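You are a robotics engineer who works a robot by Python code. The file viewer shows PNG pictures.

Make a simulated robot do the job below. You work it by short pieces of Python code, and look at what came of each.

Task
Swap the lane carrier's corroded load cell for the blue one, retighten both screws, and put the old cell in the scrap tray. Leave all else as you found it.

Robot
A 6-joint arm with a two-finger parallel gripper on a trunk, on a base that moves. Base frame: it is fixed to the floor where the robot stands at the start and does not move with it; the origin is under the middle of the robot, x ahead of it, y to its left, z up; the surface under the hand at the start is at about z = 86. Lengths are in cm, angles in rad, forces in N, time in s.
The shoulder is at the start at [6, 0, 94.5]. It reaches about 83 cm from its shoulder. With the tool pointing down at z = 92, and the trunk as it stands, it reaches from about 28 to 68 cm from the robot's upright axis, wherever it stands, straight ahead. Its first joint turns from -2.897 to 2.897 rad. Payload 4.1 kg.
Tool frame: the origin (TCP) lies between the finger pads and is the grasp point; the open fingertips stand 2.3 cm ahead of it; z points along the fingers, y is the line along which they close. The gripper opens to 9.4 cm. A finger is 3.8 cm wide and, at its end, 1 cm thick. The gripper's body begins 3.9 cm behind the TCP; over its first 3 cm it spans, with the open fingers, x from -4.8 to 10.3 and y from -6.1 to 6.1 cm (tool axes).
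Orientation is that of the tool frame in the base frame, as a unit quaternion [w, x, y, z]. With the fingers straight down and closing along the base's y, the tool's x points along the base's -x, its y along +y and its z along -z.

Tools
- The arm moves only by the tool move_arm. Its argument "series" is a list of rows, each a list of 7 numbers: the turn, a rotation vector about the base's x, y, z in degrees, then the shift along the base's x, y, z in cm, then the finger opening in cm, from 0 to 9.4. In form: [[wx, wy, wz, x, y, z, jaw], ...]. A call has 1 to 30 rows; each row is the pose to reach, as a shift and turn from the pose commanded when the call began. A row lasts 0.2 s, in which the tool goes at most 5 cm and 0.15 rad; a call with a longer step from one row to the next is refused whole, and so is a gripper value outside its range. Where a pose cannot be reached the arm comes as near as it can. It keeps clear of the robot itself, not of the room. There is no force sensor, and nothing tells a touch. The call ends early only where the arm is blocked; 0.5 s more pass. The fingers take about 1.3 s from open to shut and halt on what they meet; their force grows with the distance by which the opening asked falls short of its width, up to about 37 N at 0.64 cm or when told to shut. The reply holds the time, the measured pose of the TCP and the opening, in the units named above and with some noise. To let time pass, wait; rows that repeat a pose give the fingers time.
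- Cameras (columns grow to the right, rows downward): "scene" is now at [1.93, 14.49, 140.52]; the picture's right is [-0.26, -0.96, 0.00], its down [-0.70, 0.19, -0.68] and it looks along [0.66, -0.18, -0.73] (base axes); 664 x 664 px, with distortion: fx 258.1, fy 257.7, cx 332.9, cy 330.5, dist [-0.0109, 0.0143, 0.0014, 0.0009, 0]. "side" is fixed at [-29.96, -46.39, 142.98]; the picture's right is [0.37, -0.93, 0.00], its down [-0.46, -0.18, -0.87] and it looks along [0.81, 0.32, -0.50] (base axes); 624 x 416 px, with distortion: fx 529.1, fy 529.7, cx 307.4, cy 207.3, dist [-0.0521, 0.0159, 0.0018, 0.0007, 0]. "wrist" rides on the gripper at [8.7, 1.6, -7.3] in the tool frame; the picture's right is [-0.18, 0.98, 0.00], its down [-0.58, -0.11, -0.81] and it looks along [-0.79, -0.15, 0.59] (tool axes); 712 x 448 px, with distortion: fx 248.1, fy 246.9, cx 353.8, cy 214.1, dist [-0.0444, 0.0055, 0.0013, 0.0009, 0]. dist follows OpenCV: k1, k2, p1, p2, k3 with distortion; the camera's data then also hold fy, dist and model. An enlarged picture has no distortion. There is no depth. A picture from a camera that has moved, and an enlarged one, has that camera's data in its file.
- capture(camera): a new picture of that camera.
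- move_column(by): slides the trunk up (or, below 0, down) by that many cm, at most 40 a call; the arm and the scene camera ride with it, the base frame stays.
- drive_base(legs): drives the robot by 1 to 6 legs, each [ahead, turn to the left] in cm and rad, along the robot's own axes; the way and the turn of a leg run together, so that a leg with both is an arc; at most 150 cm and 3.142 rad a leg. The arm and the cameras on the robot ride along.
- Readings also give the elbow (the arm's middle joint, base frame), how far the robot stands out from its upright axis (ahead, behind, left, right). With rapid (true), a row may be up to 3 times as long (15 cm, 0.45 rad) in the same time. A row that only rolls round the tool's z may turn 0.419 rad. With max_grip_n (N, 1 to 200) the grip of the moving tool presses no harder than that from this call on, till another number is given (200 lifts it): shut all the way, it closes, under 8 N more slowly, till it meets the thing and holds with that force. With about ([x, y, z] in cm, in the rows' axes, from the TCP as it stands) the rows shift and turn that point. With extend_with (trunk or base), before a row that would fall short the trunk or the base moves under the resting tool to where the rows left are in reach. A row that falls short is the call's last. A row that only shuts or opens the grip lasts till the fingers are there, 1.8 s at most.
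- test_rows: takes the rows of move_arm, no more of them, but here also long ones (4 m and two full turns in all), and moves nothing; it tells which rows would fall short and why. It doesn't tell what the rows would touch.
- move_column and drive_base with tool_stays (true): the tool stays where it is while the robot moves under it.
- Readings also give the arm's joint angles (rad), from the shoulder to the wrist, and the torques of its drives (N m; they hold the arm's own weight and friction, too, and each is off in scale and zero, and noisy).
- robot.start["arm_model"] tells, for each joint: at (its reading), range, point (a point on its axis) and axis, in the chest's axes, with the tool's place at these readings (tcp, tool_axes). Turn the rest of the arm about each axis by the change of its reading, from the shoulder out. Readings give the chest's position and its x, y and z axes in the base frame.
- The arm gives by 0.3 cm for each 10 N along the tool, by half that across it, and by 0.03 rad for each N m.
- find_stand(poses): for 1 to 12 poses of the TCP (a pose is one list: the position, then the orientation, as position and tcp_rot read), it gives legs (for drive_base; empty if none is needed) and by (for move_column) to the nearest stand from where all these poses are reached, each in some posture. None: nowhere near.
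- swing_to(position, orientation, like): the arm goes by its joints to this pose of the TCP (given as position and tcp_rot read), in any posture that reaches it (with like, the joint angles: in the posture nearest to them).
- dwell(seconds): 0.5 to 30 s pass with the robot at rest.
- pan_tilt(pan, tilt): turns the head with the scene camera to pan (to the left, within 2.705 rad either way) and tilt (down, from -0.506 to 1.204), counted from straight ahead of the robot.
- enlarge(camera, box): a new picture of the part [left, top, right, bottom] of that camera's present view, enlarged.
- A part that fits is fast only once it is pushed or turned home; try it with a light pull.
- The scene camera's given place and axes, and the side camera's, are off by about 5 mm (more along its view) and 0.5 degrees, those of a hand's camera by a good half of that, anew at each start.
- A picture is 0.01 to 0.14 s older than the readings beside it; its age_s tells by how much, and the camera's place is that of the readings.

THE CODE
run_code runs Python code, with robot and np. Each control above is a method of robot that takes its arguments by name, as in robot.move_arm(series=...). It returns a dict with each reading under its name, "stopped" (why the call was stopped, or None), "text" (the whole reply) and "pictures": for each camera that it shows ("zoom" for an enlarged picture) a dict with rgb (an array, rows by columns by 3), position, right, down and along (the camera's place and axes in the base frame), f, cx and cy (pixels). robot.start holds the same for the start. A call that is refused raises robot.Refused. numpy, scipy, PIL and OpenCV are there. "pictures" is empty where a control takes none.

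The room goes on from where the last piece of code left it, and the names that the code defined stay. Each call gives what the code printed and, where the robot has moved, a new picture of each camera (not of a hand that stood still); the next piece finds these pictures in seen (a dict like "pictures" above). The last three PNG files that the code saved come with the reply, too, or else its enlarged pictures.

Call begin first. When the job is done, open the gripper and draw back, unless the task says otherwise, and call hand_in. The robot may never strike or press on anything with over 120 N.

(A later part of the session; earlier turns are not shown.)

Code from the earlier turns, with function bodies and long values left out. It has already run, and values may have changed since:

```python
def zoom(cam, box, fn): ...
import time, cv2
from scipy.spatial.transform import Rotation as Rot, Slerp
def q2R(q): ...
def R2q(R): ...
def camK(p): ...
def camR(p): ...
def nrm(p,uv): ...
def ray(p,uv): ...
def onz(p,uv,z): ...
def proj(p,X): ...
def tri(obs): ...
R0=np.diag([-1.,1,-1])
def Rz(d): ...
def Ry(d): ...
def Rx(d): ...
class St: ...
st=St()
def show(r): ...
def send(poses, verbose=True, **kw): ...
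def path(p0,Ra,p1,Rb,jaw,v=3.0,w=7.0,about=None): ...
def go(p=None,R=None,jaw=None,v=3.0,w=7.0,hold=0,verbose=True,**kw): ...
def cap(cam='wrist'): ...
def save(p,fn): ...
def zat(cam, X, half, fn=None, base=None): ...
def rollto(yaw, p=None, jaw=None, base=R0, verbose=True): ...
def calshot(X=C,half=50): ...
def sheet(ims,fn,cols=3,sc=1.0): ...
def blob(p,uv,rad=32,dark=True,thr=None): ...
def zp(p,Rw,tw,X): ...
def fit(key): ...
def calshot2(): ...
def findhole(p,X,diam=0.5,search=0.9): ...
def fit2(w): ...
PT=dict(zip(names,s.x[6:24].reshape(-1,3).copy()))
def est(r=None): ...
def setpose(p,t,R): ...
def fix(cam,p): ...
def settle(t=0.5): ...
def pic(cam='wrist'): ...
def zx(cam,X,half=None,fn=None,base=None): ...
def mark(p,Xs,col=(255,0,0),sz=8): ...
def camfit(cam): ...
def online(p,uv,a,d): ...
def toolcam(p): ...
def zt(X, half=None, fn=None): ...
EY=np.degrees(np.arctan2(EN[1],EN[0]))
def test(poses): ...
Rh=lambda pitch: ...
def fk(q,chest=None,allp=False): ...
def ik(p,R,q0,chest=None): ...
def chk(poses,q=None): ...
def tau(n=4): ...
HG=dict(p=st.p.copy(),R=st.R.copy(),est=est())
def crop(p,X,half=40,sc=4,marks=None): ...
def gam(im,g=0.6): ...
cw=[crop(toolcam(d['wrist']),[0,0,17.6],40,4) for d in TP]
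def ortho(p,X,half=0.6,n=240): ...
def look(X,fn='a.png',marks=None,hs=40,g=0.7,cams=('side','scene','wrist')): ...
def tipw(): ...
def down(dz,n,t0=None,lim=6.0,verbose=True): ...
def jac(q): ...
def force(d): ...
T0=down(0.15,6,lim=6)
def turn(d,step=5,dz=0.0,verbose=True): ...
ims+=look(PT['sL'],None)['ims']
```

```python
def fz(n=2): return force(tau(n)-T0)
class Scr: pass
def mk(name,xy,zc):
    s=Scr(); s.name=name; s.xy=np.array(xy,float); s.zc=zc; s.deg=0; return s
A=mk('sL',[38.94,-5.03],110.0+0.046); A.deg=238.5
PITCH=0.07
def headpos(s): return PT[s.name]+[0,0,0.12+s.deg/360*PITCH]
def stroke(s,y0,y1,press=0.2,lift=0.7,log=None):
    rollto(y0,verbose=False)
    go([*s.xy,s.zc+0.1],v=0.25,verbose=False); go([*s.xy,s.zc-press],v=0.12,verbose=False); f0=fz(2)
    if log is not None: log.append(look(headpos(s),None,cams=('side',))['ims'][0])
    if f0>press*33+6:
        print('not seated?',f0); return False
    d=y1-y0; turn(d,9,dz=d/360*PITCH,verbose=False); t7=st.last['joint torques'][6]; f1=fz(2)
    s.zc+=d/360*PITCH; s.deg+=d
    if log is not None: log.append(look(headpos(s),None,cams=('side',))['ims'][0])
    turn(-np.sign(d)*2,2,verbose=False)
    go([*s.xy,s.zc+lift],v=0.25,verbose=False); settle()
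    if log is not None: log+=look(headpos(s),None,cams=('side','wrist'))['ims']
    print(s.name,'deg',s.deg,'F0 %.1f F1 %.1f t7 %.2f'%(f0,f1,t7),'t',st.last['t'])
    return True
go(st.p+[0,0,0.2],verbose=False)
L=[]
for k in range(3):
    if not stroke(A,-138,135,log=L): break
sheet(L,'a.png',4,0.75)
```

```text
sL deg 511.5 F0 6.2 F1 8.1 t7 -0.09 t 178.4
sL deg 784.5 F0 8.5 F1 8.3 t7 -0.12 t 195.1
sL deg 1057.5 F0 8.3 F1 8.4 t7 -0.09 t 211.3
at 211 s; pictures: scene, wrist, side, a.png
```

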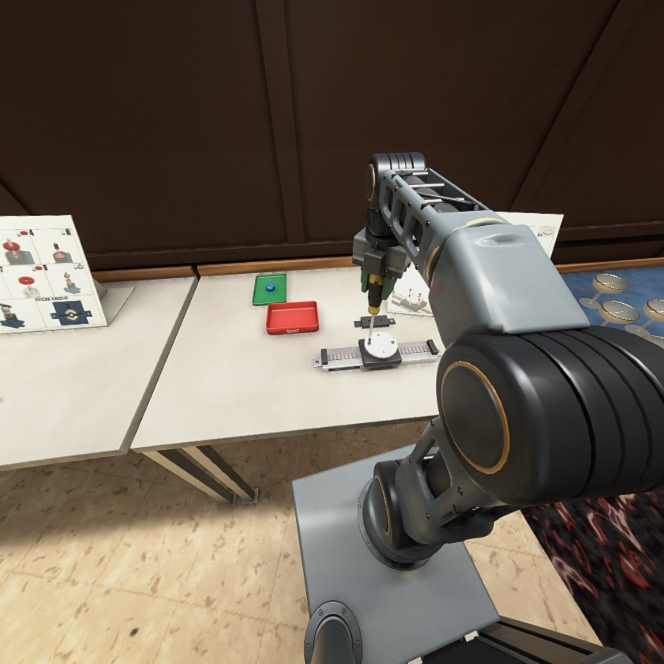

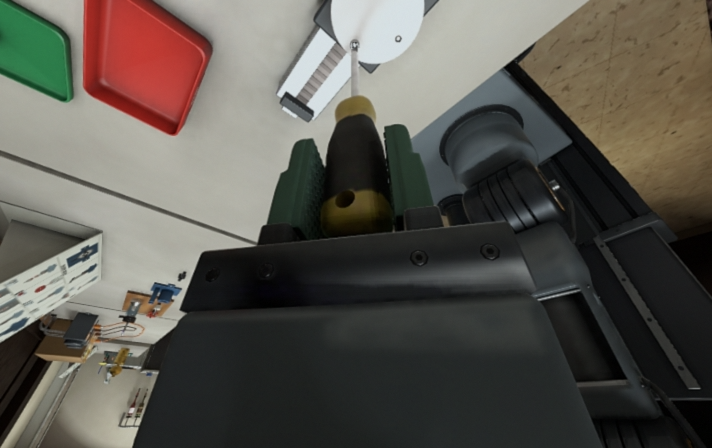

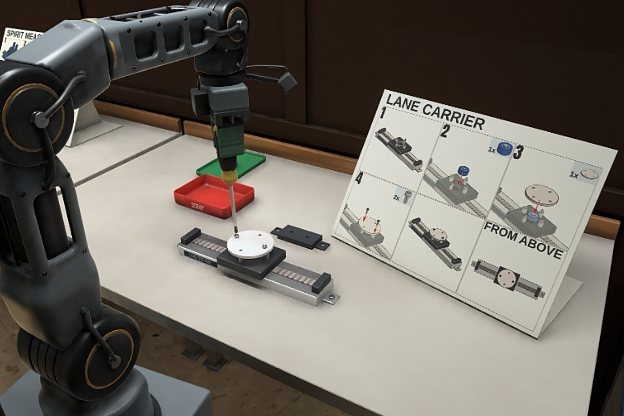

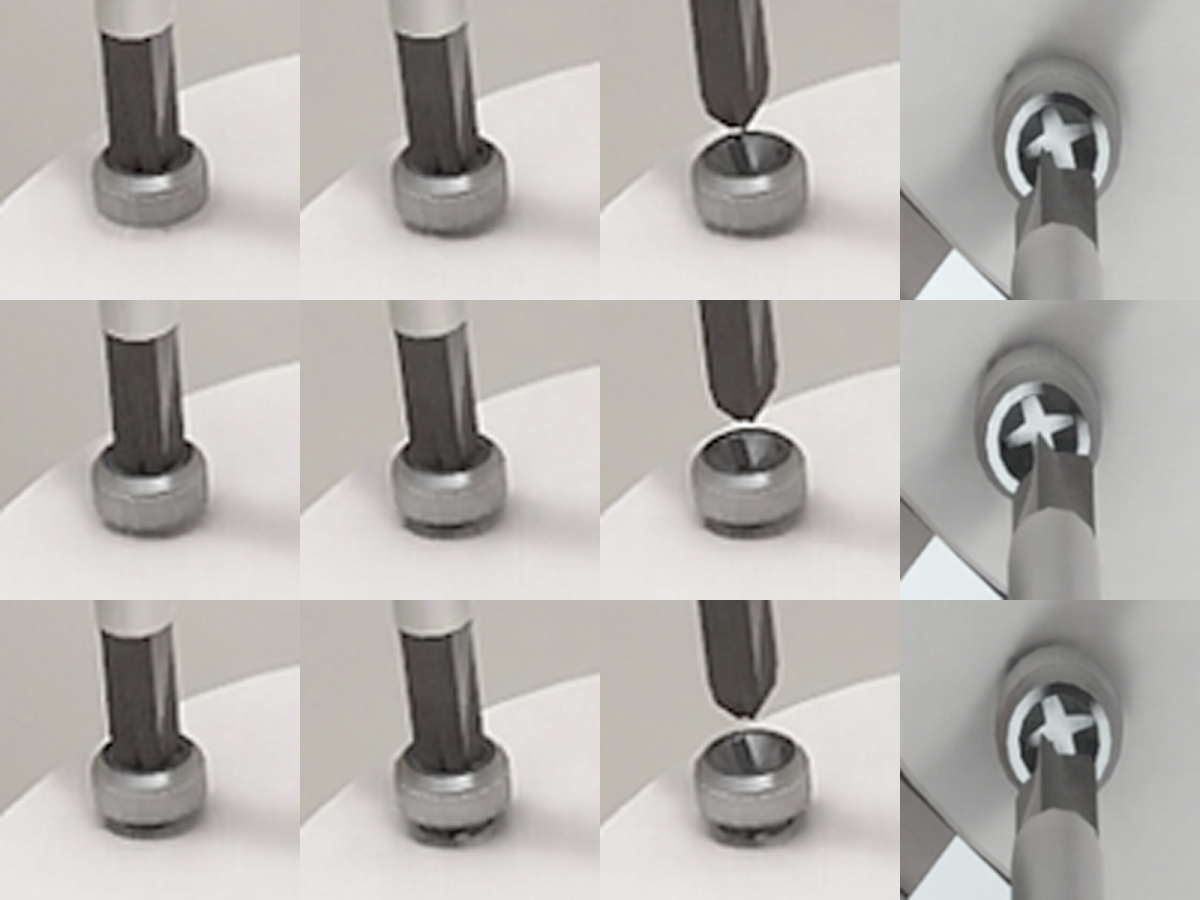

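```python
def g8(im): return cv2.cvtColor(im,cv2.COLOR_RGB2GRAY)
def headoff(im,tmpl):
    m=cv2.matchTemplate(g8(im),g8(tmpl),cv2.TM_CCOEFF_NORMED); _,mx,_,loc=cv2.minMaxLoc(m); return np.array([(loc[0]-112)/168,-(loc[1]-215)/143]),mx
A.tm=L[-2][215:290,112:290].copy()
def unscrew(s,n):
    L=[]
    for k in range(n):
        if not stroke(s,-138,135,log=L): break
        o,mx=headoff(L[-2],s.tm); o2,_=headoff(L[-3],s.tm); print('   head off lifted',o,round(mx,2),'seated',o2)
        if abs(o[1])>0.035 or mx<0.7: break
    sheet(L[-16:],'a.png',4,0.7); return L
w=time.time(); L=unscrew(A,4); print(time.time()-w)
```

```text
sL deg 1330.5 F0 6.0 F1 8.3 t7 -0.07 t 227.9
   head off lifted [-0.006  0.028] 0.98 seated [-0.006  0.028]
sL deg 1603.5 F0 8.8 F1 7.8 t7 -0.11 t 244.6
   head off lifted [-0.012  0.014] 0.96 seated [-0.012  0.014]
sL deg 1876.5 F0 8.8 F1 6.0 t7 -0.14 t 261.1
   head off lifted [-0.03   0.056] 0.95 seated [-0.024  0.063]
73.41193532943726
at 261 s; pictures: scene, wrist, side, a.png
```

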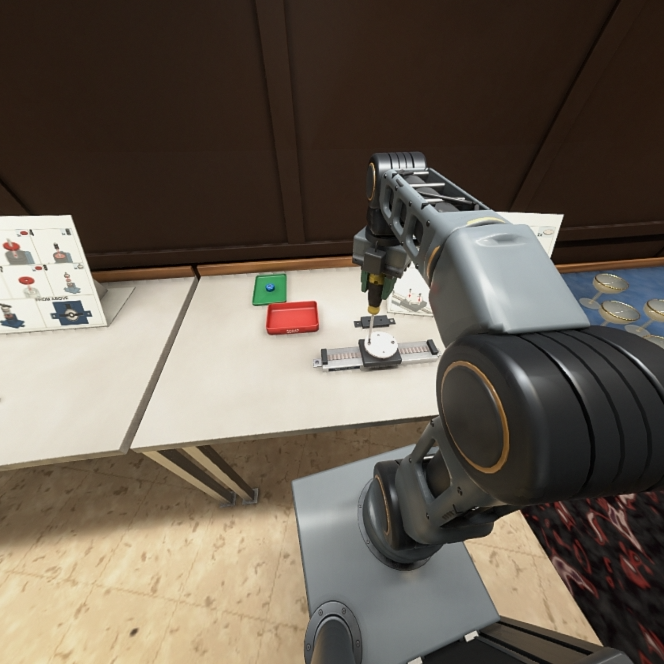

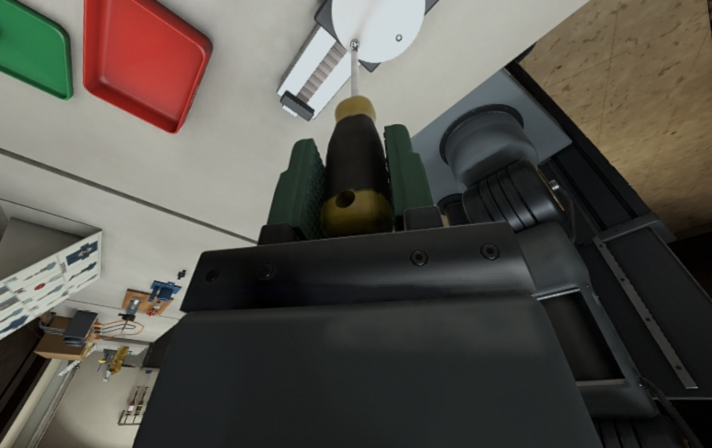

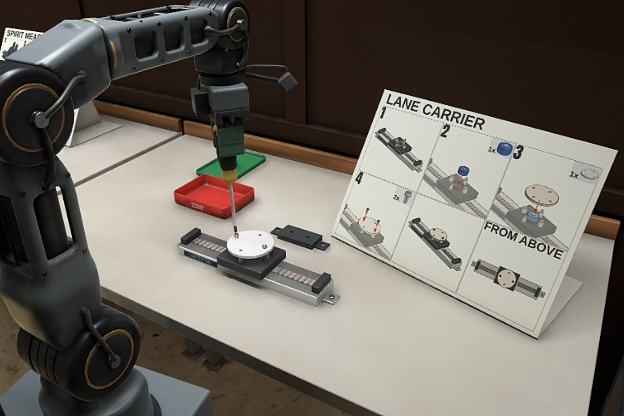

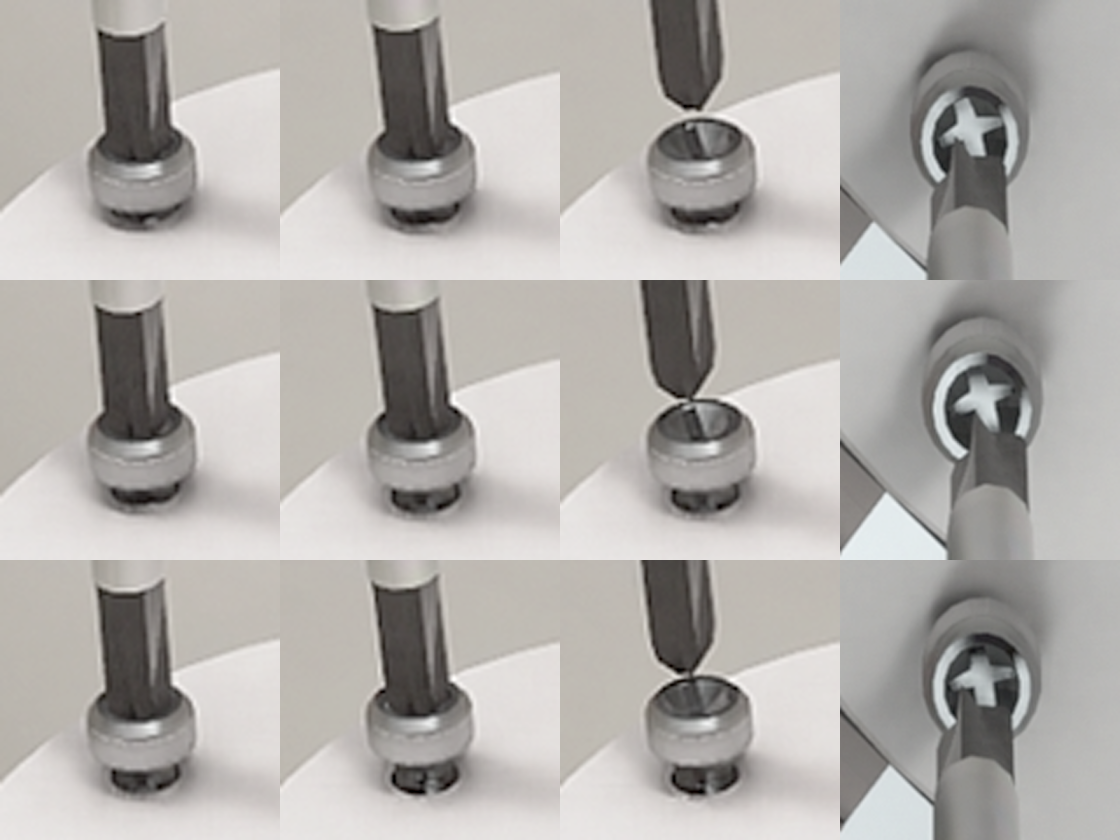

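```python
def sidecrop(X):
    z=zx('side',X); return crop(z,X,40,5)
c=sidecrop(headpos(A)); TM=c['rgb'][205:275,108:285].copy(); 
ref=proj(c,[headpos(A)])[0]-[108,205]; ZREF=headpos(A)[2]
def headz(s,X=None):
    X=headpos(s) if X is None else X
    c=sidecrop(X); m=cv2.matchTemplate(g8(c['rgb']),g8(TM),cv2.TM_CCOEFF_NORMED); _,mx,_,loc=cv2.minMaxLoc(m)
    t,e=online(c,np.array(loc)+ref,PT[s.name]*[1,1,0],np.array([0,0,1.])); return t,e,mx
print(headz(A), ZREF)
B=mk('sR',[38.0,-10.93],110.0); print(headz(B),PT['sR'])
def unscrew(s,n):
    L=[]; h0=headz(s)[0]
    for k in range(n):
        if not stroke(s,-138,135,log=L): break
        h,e,mx=headz(s); print('   head z %.3f rise %.3f lat %.3f score %.2f'%(h,h-h0,e,mx))
        if abs(h-h0-0.75*PITCH)>0.03 or mx<0.7: break
        h0=h
    sheet(L[-16:],'a.png',4,0.7); return L
L=unscrew(A,4)
```

```text
(np.float64(92.72479247396221), np.float64(4.973799150320701e-14), 0.9997504949569702) 92.72479247396221
(np.float64(92.27014234142601), np.float64(0.06342918503732484), 0.7500762343406677) [ 37.903 -10.91   92.231]
sL deg 2149.5 F0 6.0 F1 6.0 t7 -0.09 t 278.0
   head z 92.697 rise -0.027 lat 0.048 score 0.96
at 278 s; pictures: scene, wrist, side, a.png
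```

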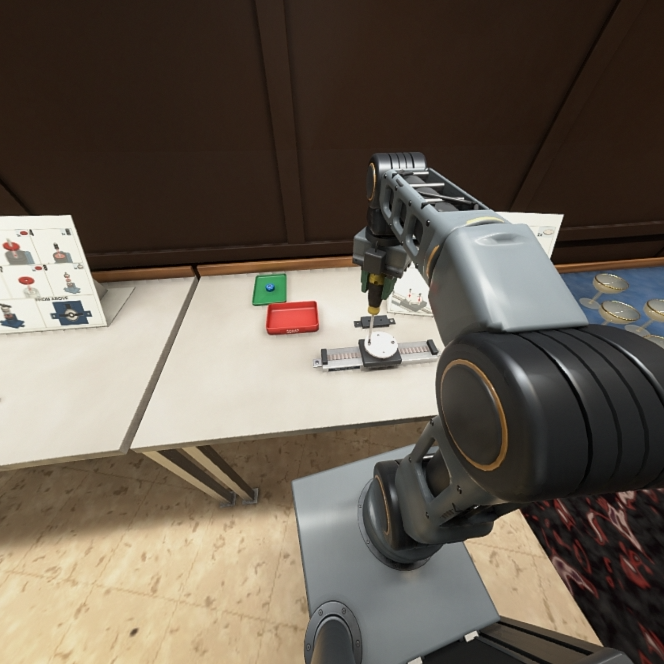

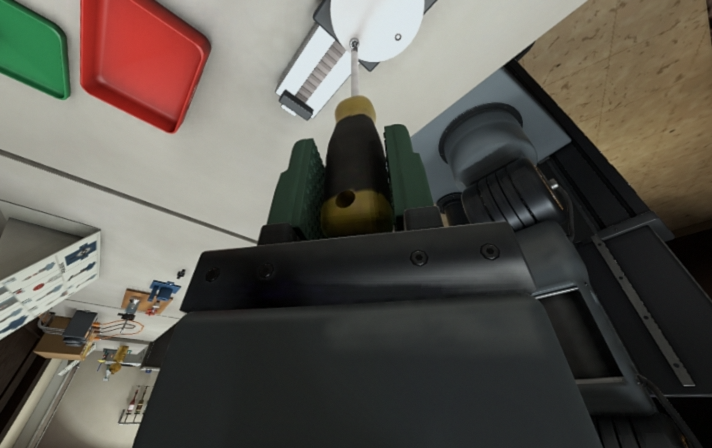

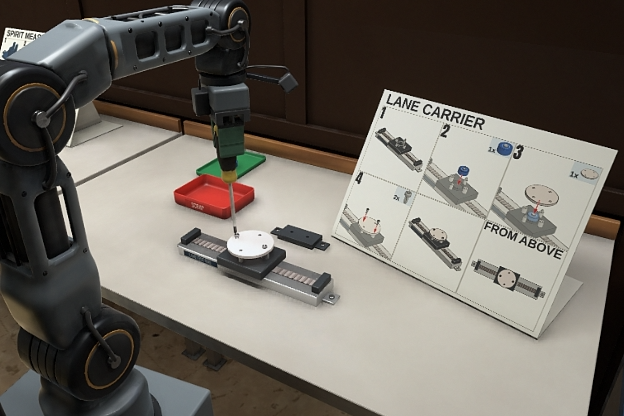

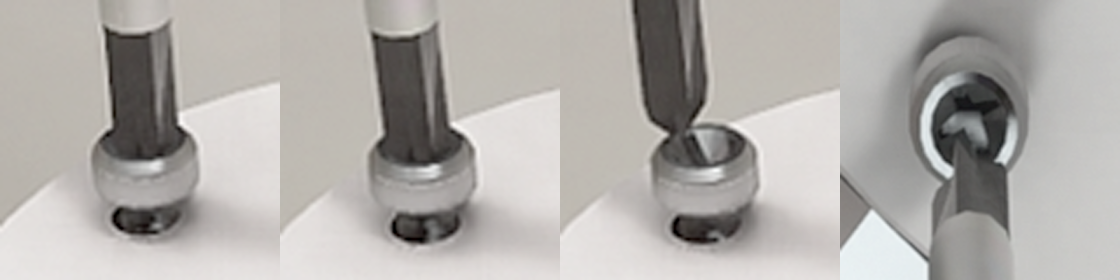

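```python
A.zc-=0.07; A.deg-=360
L=unscrew(A,1)
go(st.p+[0,0,1.0],v=0.5); settle(); look(headpos(A),'b.png')
```

```text
sL deg 2062.5 F0 9.0 F1 9.2 t7 -0.05 t 294.5
   head z 92.710 rise 0.004 lat 0.004 score 0.96
t 295.2 pos [ 38.85  -5.12 112.03] err [-0.09  -0.09  -0.071] rerr [ 0.302  0.119 -0.285] open 3.25 stop None
   q [ 0.154 -0.126  0.     1.689  0.005  1.58  -2.473] tau [-0.34 -8.98  0.51 -7.37  0.04  0.15 -0.04]
at 296 s; pictures: scene, wrist, side, a.png, b.png
```

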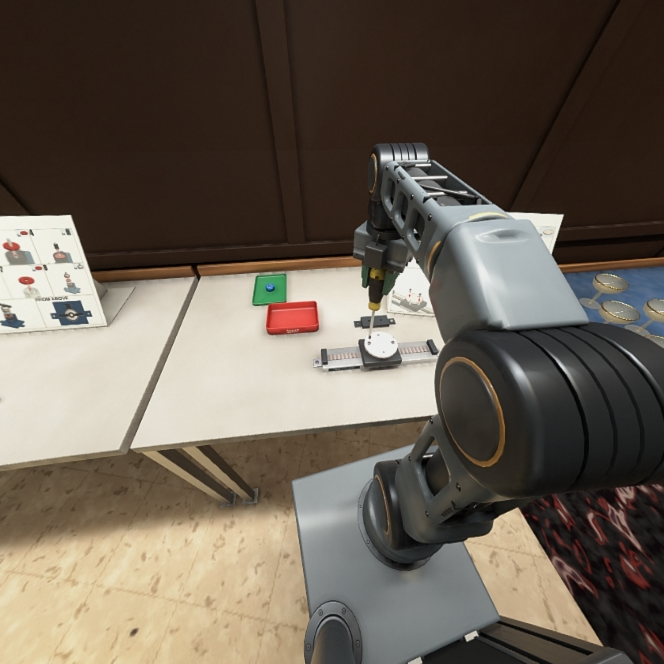

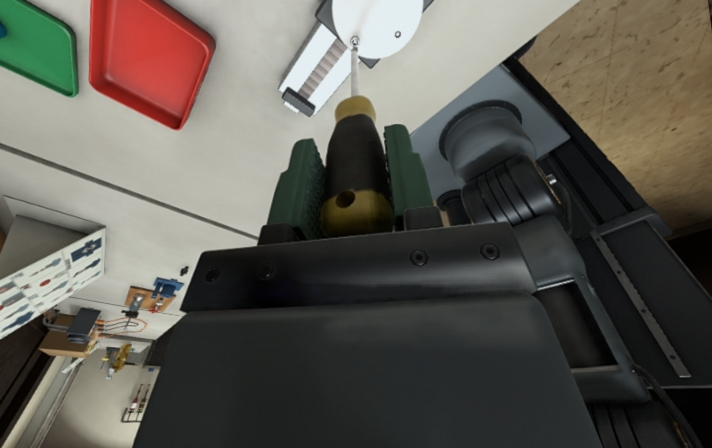

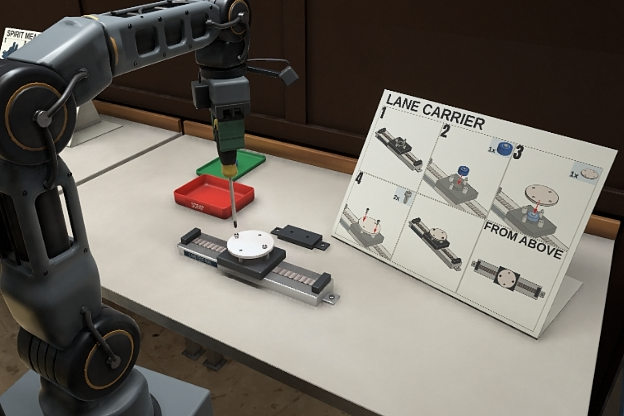

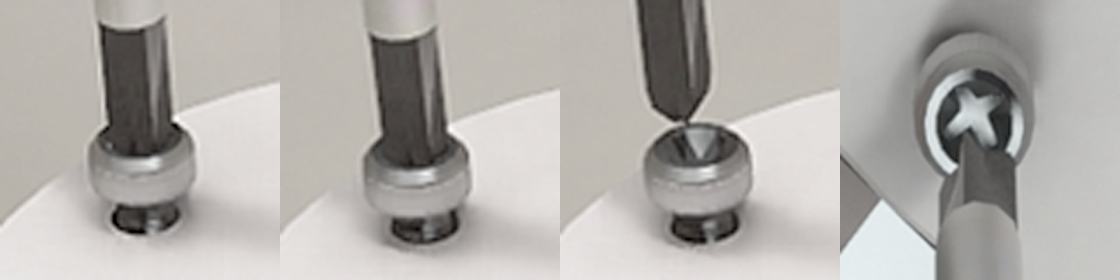

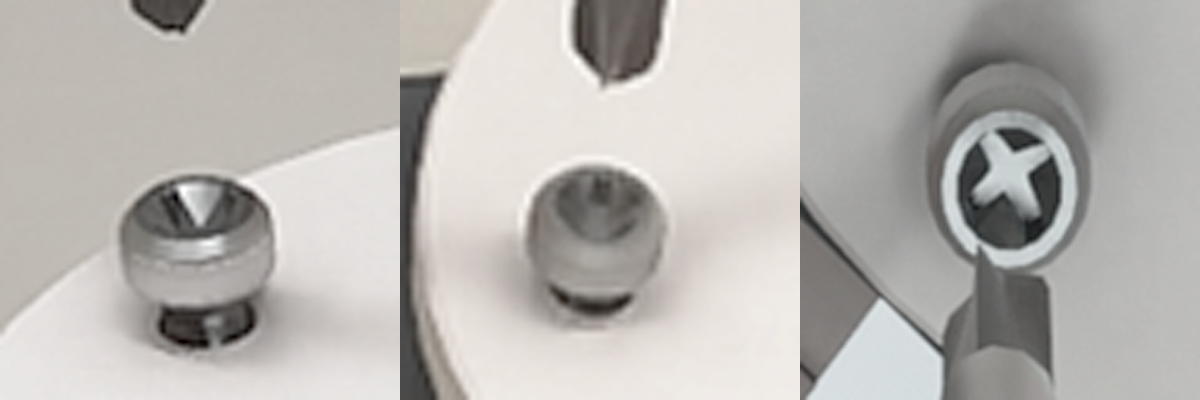

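```python
rollto(0,[38.5,-8,112.2],verbose=False); settle(); z=zt([0,0,18]); c=crop(toolcam(z),[0,0,17.6],40,4)
sheet([gam(cw[0]['rgb']),gam(c['rgb'])],'b.png',2)
rollto(-103.5,[38.0,-10.93,111.6],verbose=False); go([38.0,-10.93,110.6],v=0.3); settle()
P=look(PT['sR']+[0,0,0.12],marks=[PT['sR']+[0,0,0.12],tipw()])
```

```text
t 304.0 pos [ 37.83 -10.8  110.67] err [-0.17  0.13  0.07] rerr [ 0.071 -0.09   0.265] open 3.25 stop None
   q [ 0.33  -0.122  0.     1.73   0.002  1.532  1.471] tau [-0.39 -8.55  0.38 -7.29  0.07  0.08 -0.04]
at 305 s; pictures: scene, wrist, side, b.png, a.png
```

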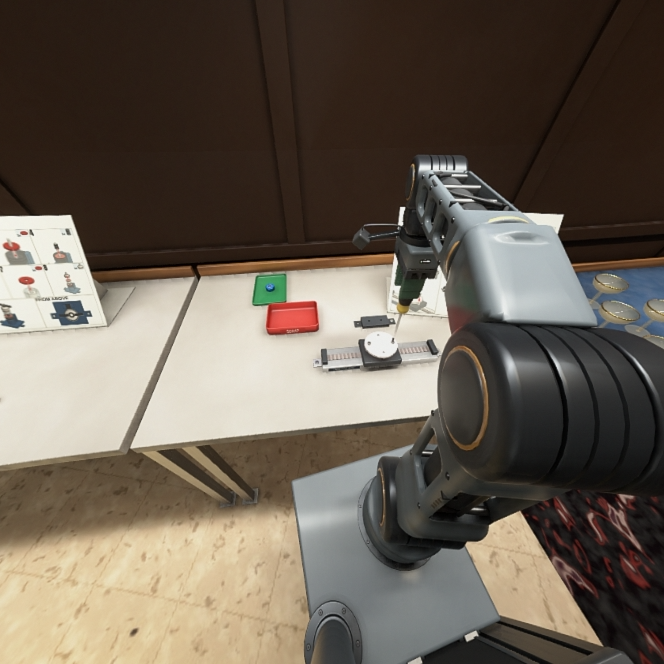

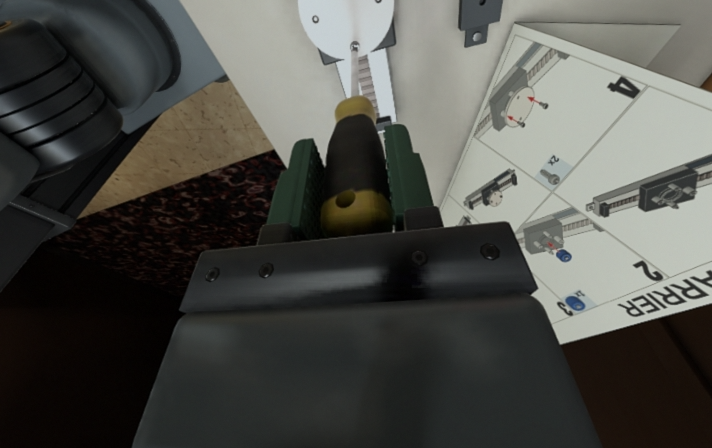

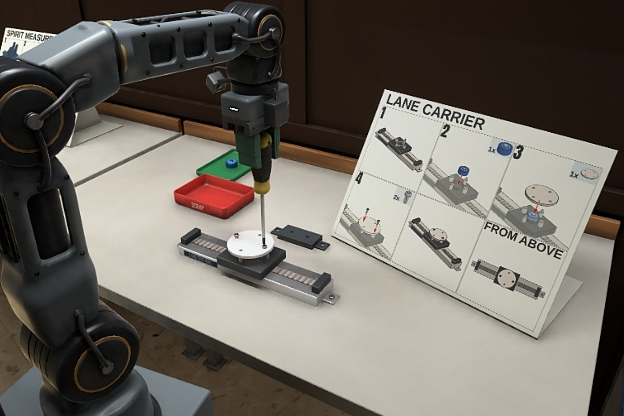

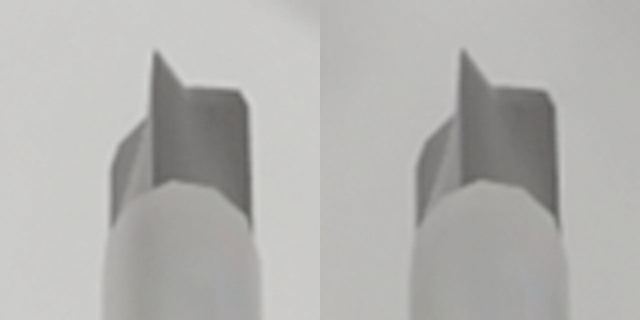

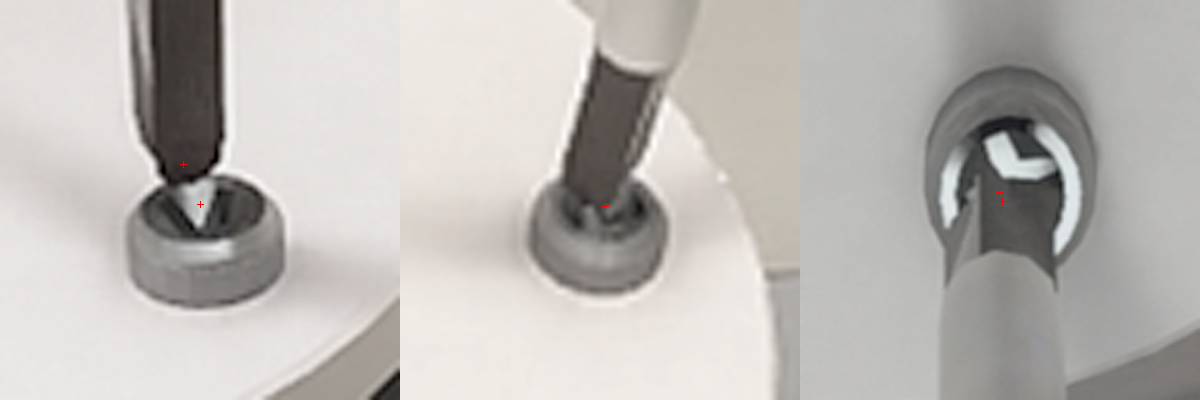

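```python
Xt,e=tri([(P['side'],(188,178)),(P['scene'],(191,203))]); Xh,e2=tri([(P['side'],(204,206)),(P['scene'],(201,205))]); print(Xt,e,Xh,e2)
d=(Xh-Xt)*[1,1,0]; go(st.p+d,hold=1); settle(); B.xy=st.p[:2].copy()
a=look(PT['sR']+[0,0,0.12],None)['ims']
T0=down(0.15,6,lim=6)
sheet(a+look(PT['sR']+[0,0,0.12],None)['ims'],'a.png',3)
```

```text
[ 37.918 -10.805  92.452] [np.float64(0.04030518809826742), np.float64(0.04030518809828338)] [ 37.946 -10.911  92.308] [np.float64(0.00018571865403809162), np.float64(0.00018571865403852044)]
t 305.0 pos [ 37.92 -10.97 110.59] err [-0.108  0.065 -0.01 ] rerr [ 0.071 -0.09   0.265] open 3.25 stop None
   q [ 0.333 -0.119  0.     1.726  0.002  1.532  1.468] tau [ 0.35 -8.    0.62 -7.73  0.06 -0.02 -0.12]
110.45 [37.96, -10.96, 110.41] dtau [-0.162  0.087 -0.     0.073 -0.002  0.012 -0.023] Fz 0.2
110.3 [37.91, -10.94, 110.4] dtau [-0.002  0.212  0.09   0.113  0.013  0.007 -0.003] Fz 0.4
110.15 [37.92, -11.02, 110.2] dtau [ 0.048  0.467  0.04   0.168 -0.027 -0.103 -0.003] Fz 0.7
110.0 [38.03, -10.97, 110.11] dtau [-0.037  0.207 -0.035  0.153  0.038 -0.333 -0.013] Fz 0.5
109.85 [37.85, -11.03, 110.1] dtau [ 0.033  2.382  0.195  1.883  0.018 -0.168  0.007] Fz 5.9
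109.7 [37.81, -11.02, 110.1] dtau [-0.067  3.307  0.155  2.853  0.008 -0.108  0.007] Fz 8.7
at 315 s; pictures: scene, wrist, side, a.png
```

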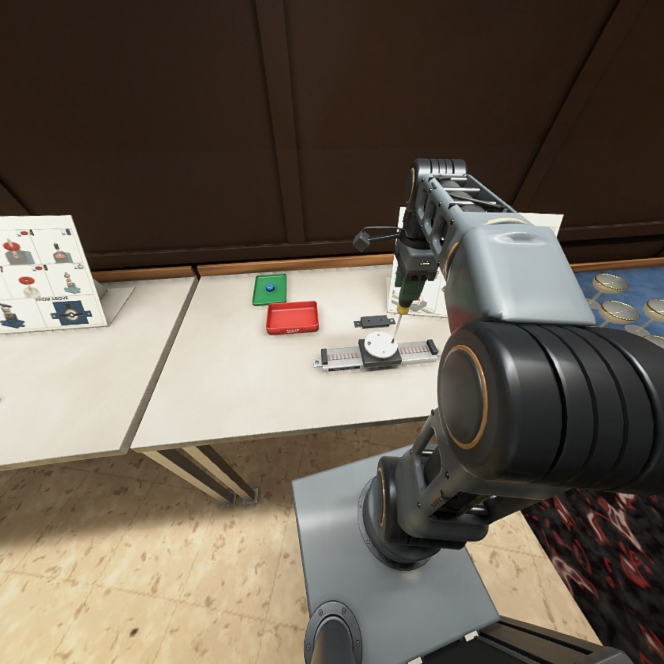

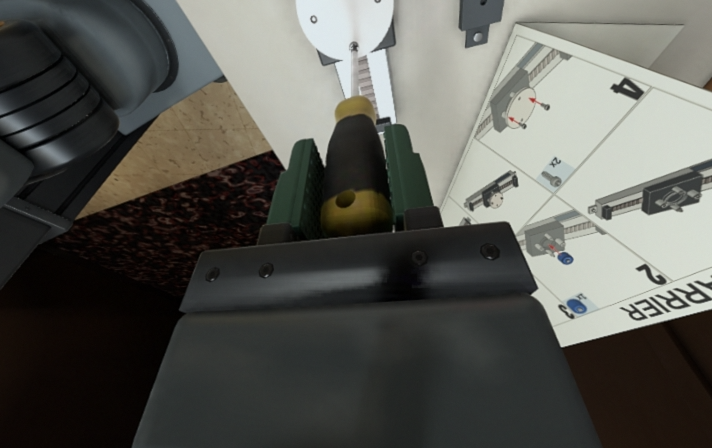

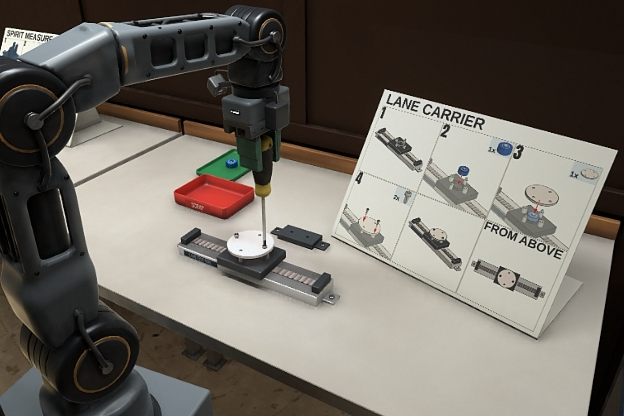

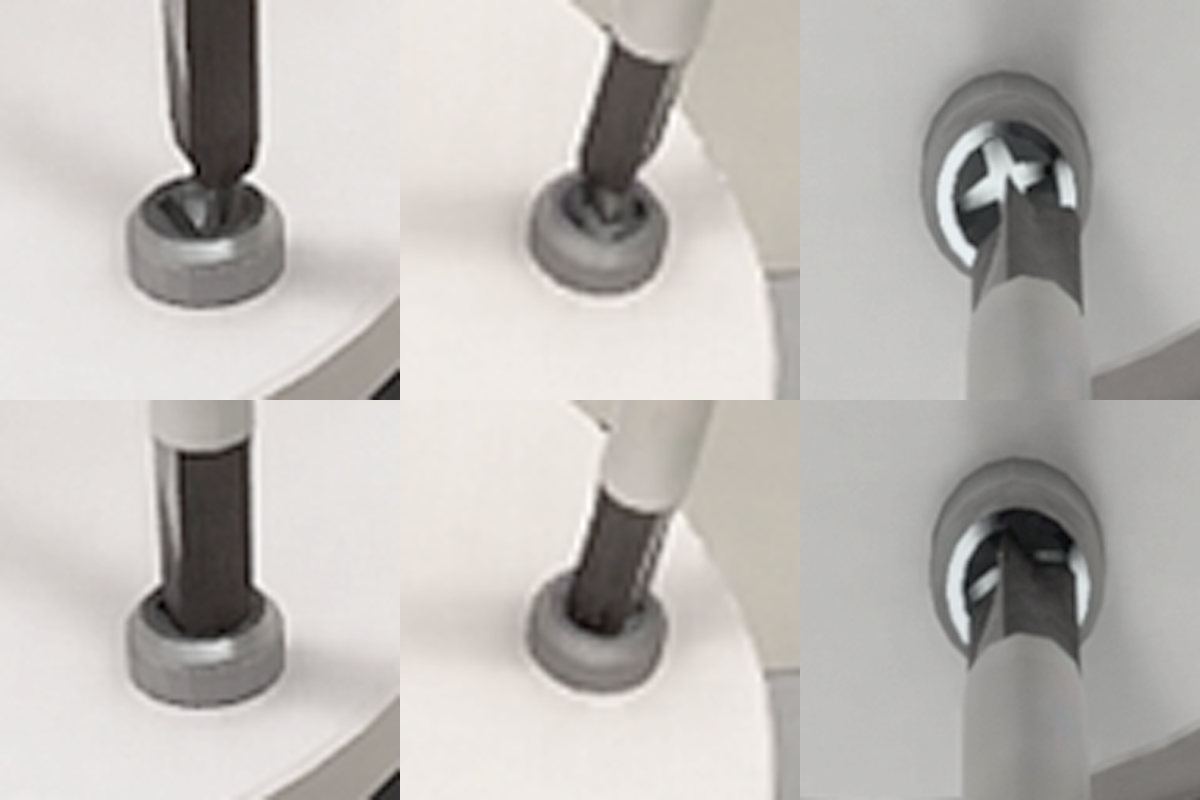

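```python
B.xy=np.array([38.01,-10.99]); go([*B.xy,st.p[2]],verbose=False)
print('rest',tau(4)[6])
for k in range(12):
    turn(3,3,verbose=False); t=st.last['joint torques'][6]; tt=tau(3); e=Rot.from_matrix(q2R(st.last['tcp_rot'])@st.R.T).as_rotvec(degrees=True)
    print(st.yaw,t,round(tt[6],3),round(e[2],2))
go(st.p+[0,0,0.1],verbose=False)
turn(135-st.yaw,9,dz=0.045); B.deg=238.5; B.zc=110.0+0.046
turn(-2,2,verbose=False); go([*B.xy,B.zc+0.7],v=0.25); settle(); print(headz(B)); look(headpos(B))
```

```text
rest -0.07
-100.5 -0.15 -0.077 -0.21
-97.5 -0.15 -0.07 -0.37
-94.5 -0.14 -0.083 0.04
-91.5 -0.16 -0.05 -0.12
-88.5 -0.13 -0.083 0.12
-85.5 -0.12 -0.073 -0.2
-82.5 -0.14 -0.063 -0.28
-79.5 -0.14 -0.09 -0.27
-76.5 -0.09 -0.093 -0.1
-73.5 -0.13 -0.08 -0.15
-70.5 -0.15 -0.077 -0.12
-67.5 -0.14 -0.077 -0.33
yaw 135.0 z 109.84 [38.0, -11.04, 110.18] rerr [ 0.132  0.318 -0.028] tau7 -0.01 Fz 5.7 open 3.25
t 349.3 pos [ 37.84 -10.86 110.71] err [-0.17   0.13  -0.036] rerr [ 0.196  0.164 -0.029] open 3.25 stop None
   q [ 0.33  -0.119  0.     1.723  0.002  1.541 -2.649] tau [-0.13 -8.13  0.37 -7.59  0.09  0.14 -0.12]
(np.float64(92.33781310567461), np.float64(0.06644371310474541), 0.8280152082443237)
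at 350 s; pictures: scene, wrist, side, a.png
```

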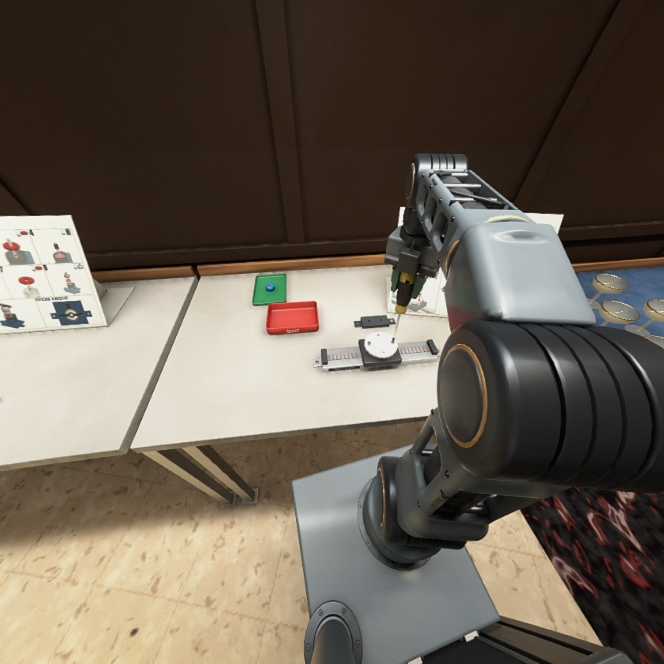

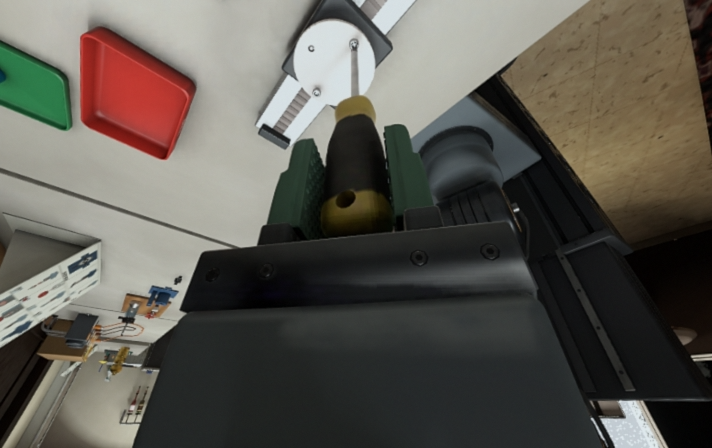

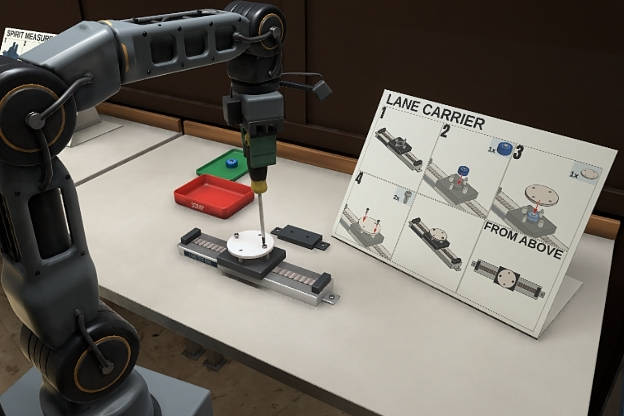

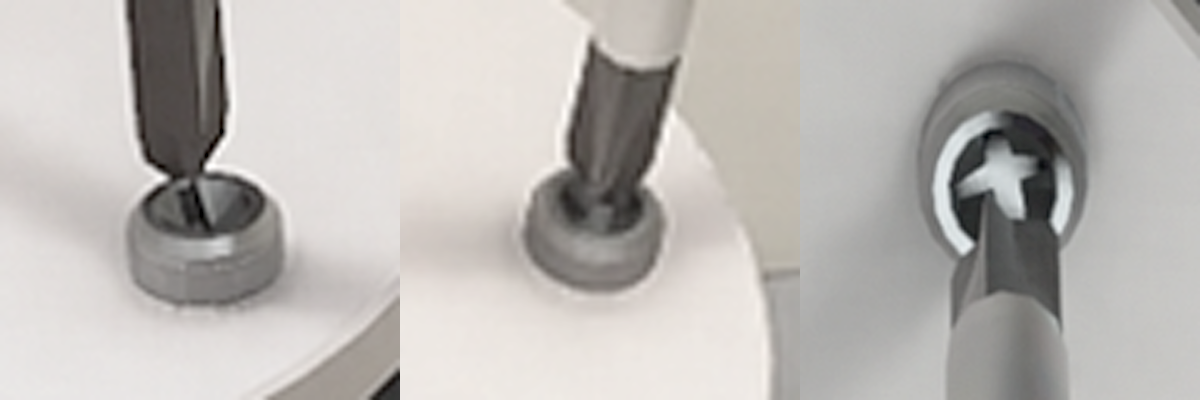

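```python
B.xy=np.array([38.02,-11.02]); go(st.p+[0,0,0.15],verbose=False)
L=unscrew(B,9)
```

```text
sR deg 511.5 F0 7.6 F1 7.5 t7 -0.15 t 367.5
   head z 92.387 rise 0.050 lat 0.063 score 0.85
sR deg 784.5 F0 7.8 F1 8.3 t7 -0.13 t 384.4
   head z 92.449 rise 0.062 lat 0.066 score 0.86
sR deg 1057.5 F0 11.2 F1 8.4 t7 -0.14 t 401.0
   head z 92.511 rise 0.062 lat 0.063 score 0.89
sR deg 1330.5 F0 8.3 F1 10.0 t7 -0.10 t 417.2
   head z 92.579 rise 0.068 lat 0.060 score 0.90
sR deg 1603.5 F0 10.5 F1 8.4 t7 -0.06 t 433.4
   head z 92.628 rise 0.049 lat 0.062 score 0.90
sR deg 1876.5 F0 6.0 F1 10.7 t7 -0.10 t 449.9
   head z 92.703 rise 0.074 lat 0.077 score 0.90
sR deg 2149.5 F0 8.5 F1 7.6 t7 -0.11 t 466.3
   head z 92.680 rise -0.023 lat 0.105 score 0.91
at 466 s; pictures: scene, wrist, side, a.png
```

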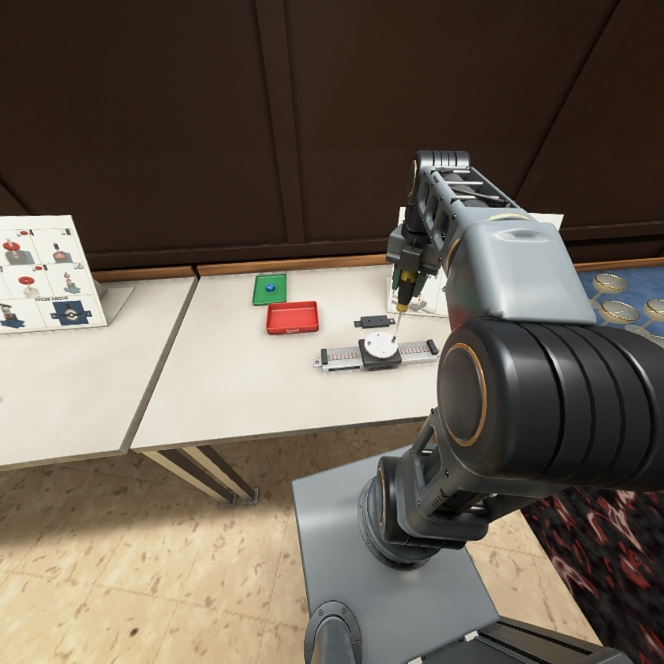

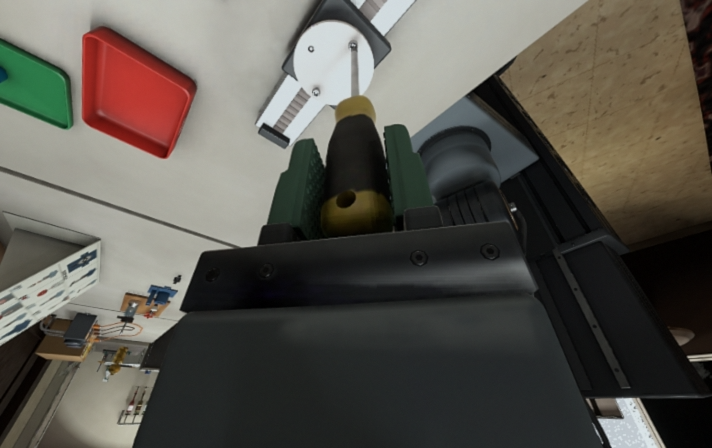

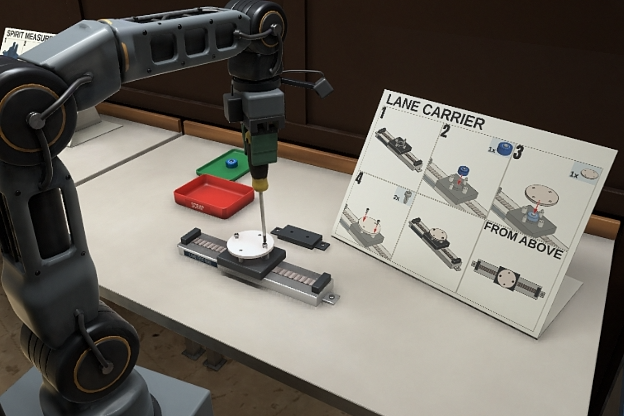

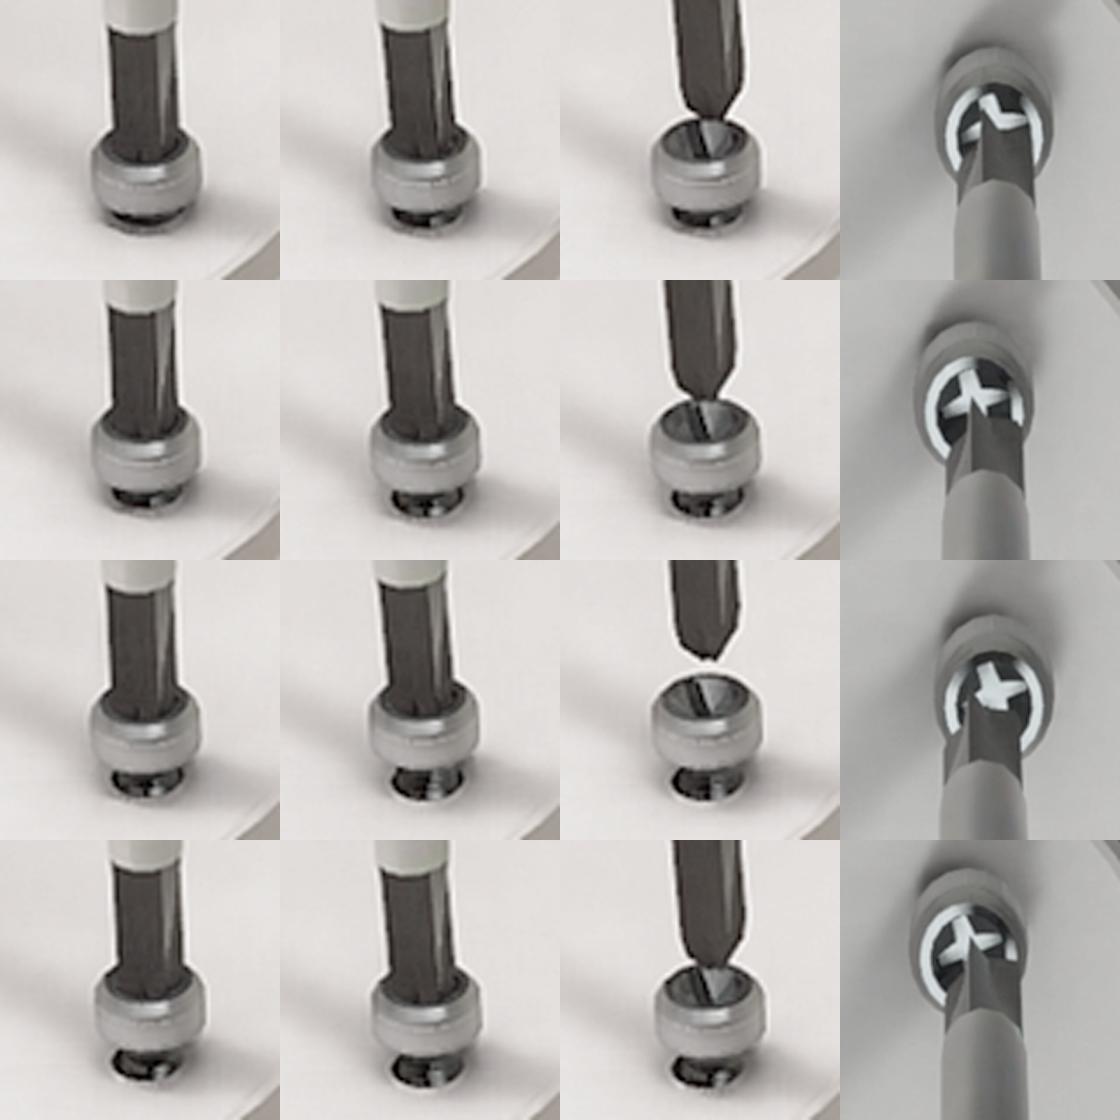

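```python
go([*st.p[:2],115],v=1.5,verbose=False)
def to_edge():
    rollto(135,[38,15,115],verbose=False); rollto(EY+180,[34,29,115],verbose=False)
    go([30,32,111],Rh(45),w=6,verbose=False); go([28,33,104],Rh(5),w=6,verbose=False); go(HG['p']+[0,0,1.5],v=2.5); settle()
to_edge()
z=zt([0,0,10],56); a=mark(toolcam(z),[[0,0,18],[0,0,8],[0,0,12]])
t0=tau(3); go(HG['p']+[0,0,0.3],v=0.4,verbose=False)
for k in range(4):
    go(st.p-[0,0,0.1],verbose=False); t1=tau(2); print(st.p[2],st.last['position'],t1-t0)
    if t1[1]-t0[1]>1.2: break
z=zt([0,0,10],56); b=mark(toolcam(z),[[0,0,18],[0,0,8],[0,0,12]]); sheet([a,b],'a.png',2)
```

```text
t 476.6 pos [27.68 33.27 89.75] err [-0.326  0.244  0.27 ] rerr [-0.061 -0.037  0.039] open 3.24 stop None
   q [-1.452  0.51   0.     2.185 -1.501  1.508 -0.447] tau [ -0.22 -14.84   0.59  -3.41  -0.31   1.16  -0.11]
88.18000000000002 [27.76, 33.15, 88.23] [ 0.128 -0.222  0.068  0.308  0.027  0.027 -0.022]
88.08000000000003 [27.87, 33.15, 88.17] [ 0.038 -0.287  0.003  0.138  0.037  0.047 -0.002]
87.98000000000003 [27.86, 33.15, 88.14] [ 0.003  1.013  0.008  0.768  0.212 -0.708  0.023]
87.88000000000004 [27.88, 33.1, 88.15] [-0.707  2.533  0.053  2.088  0.757 -1.143 -0.007]
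at 485 s; pictures: scene, wrist, side, a.png
```

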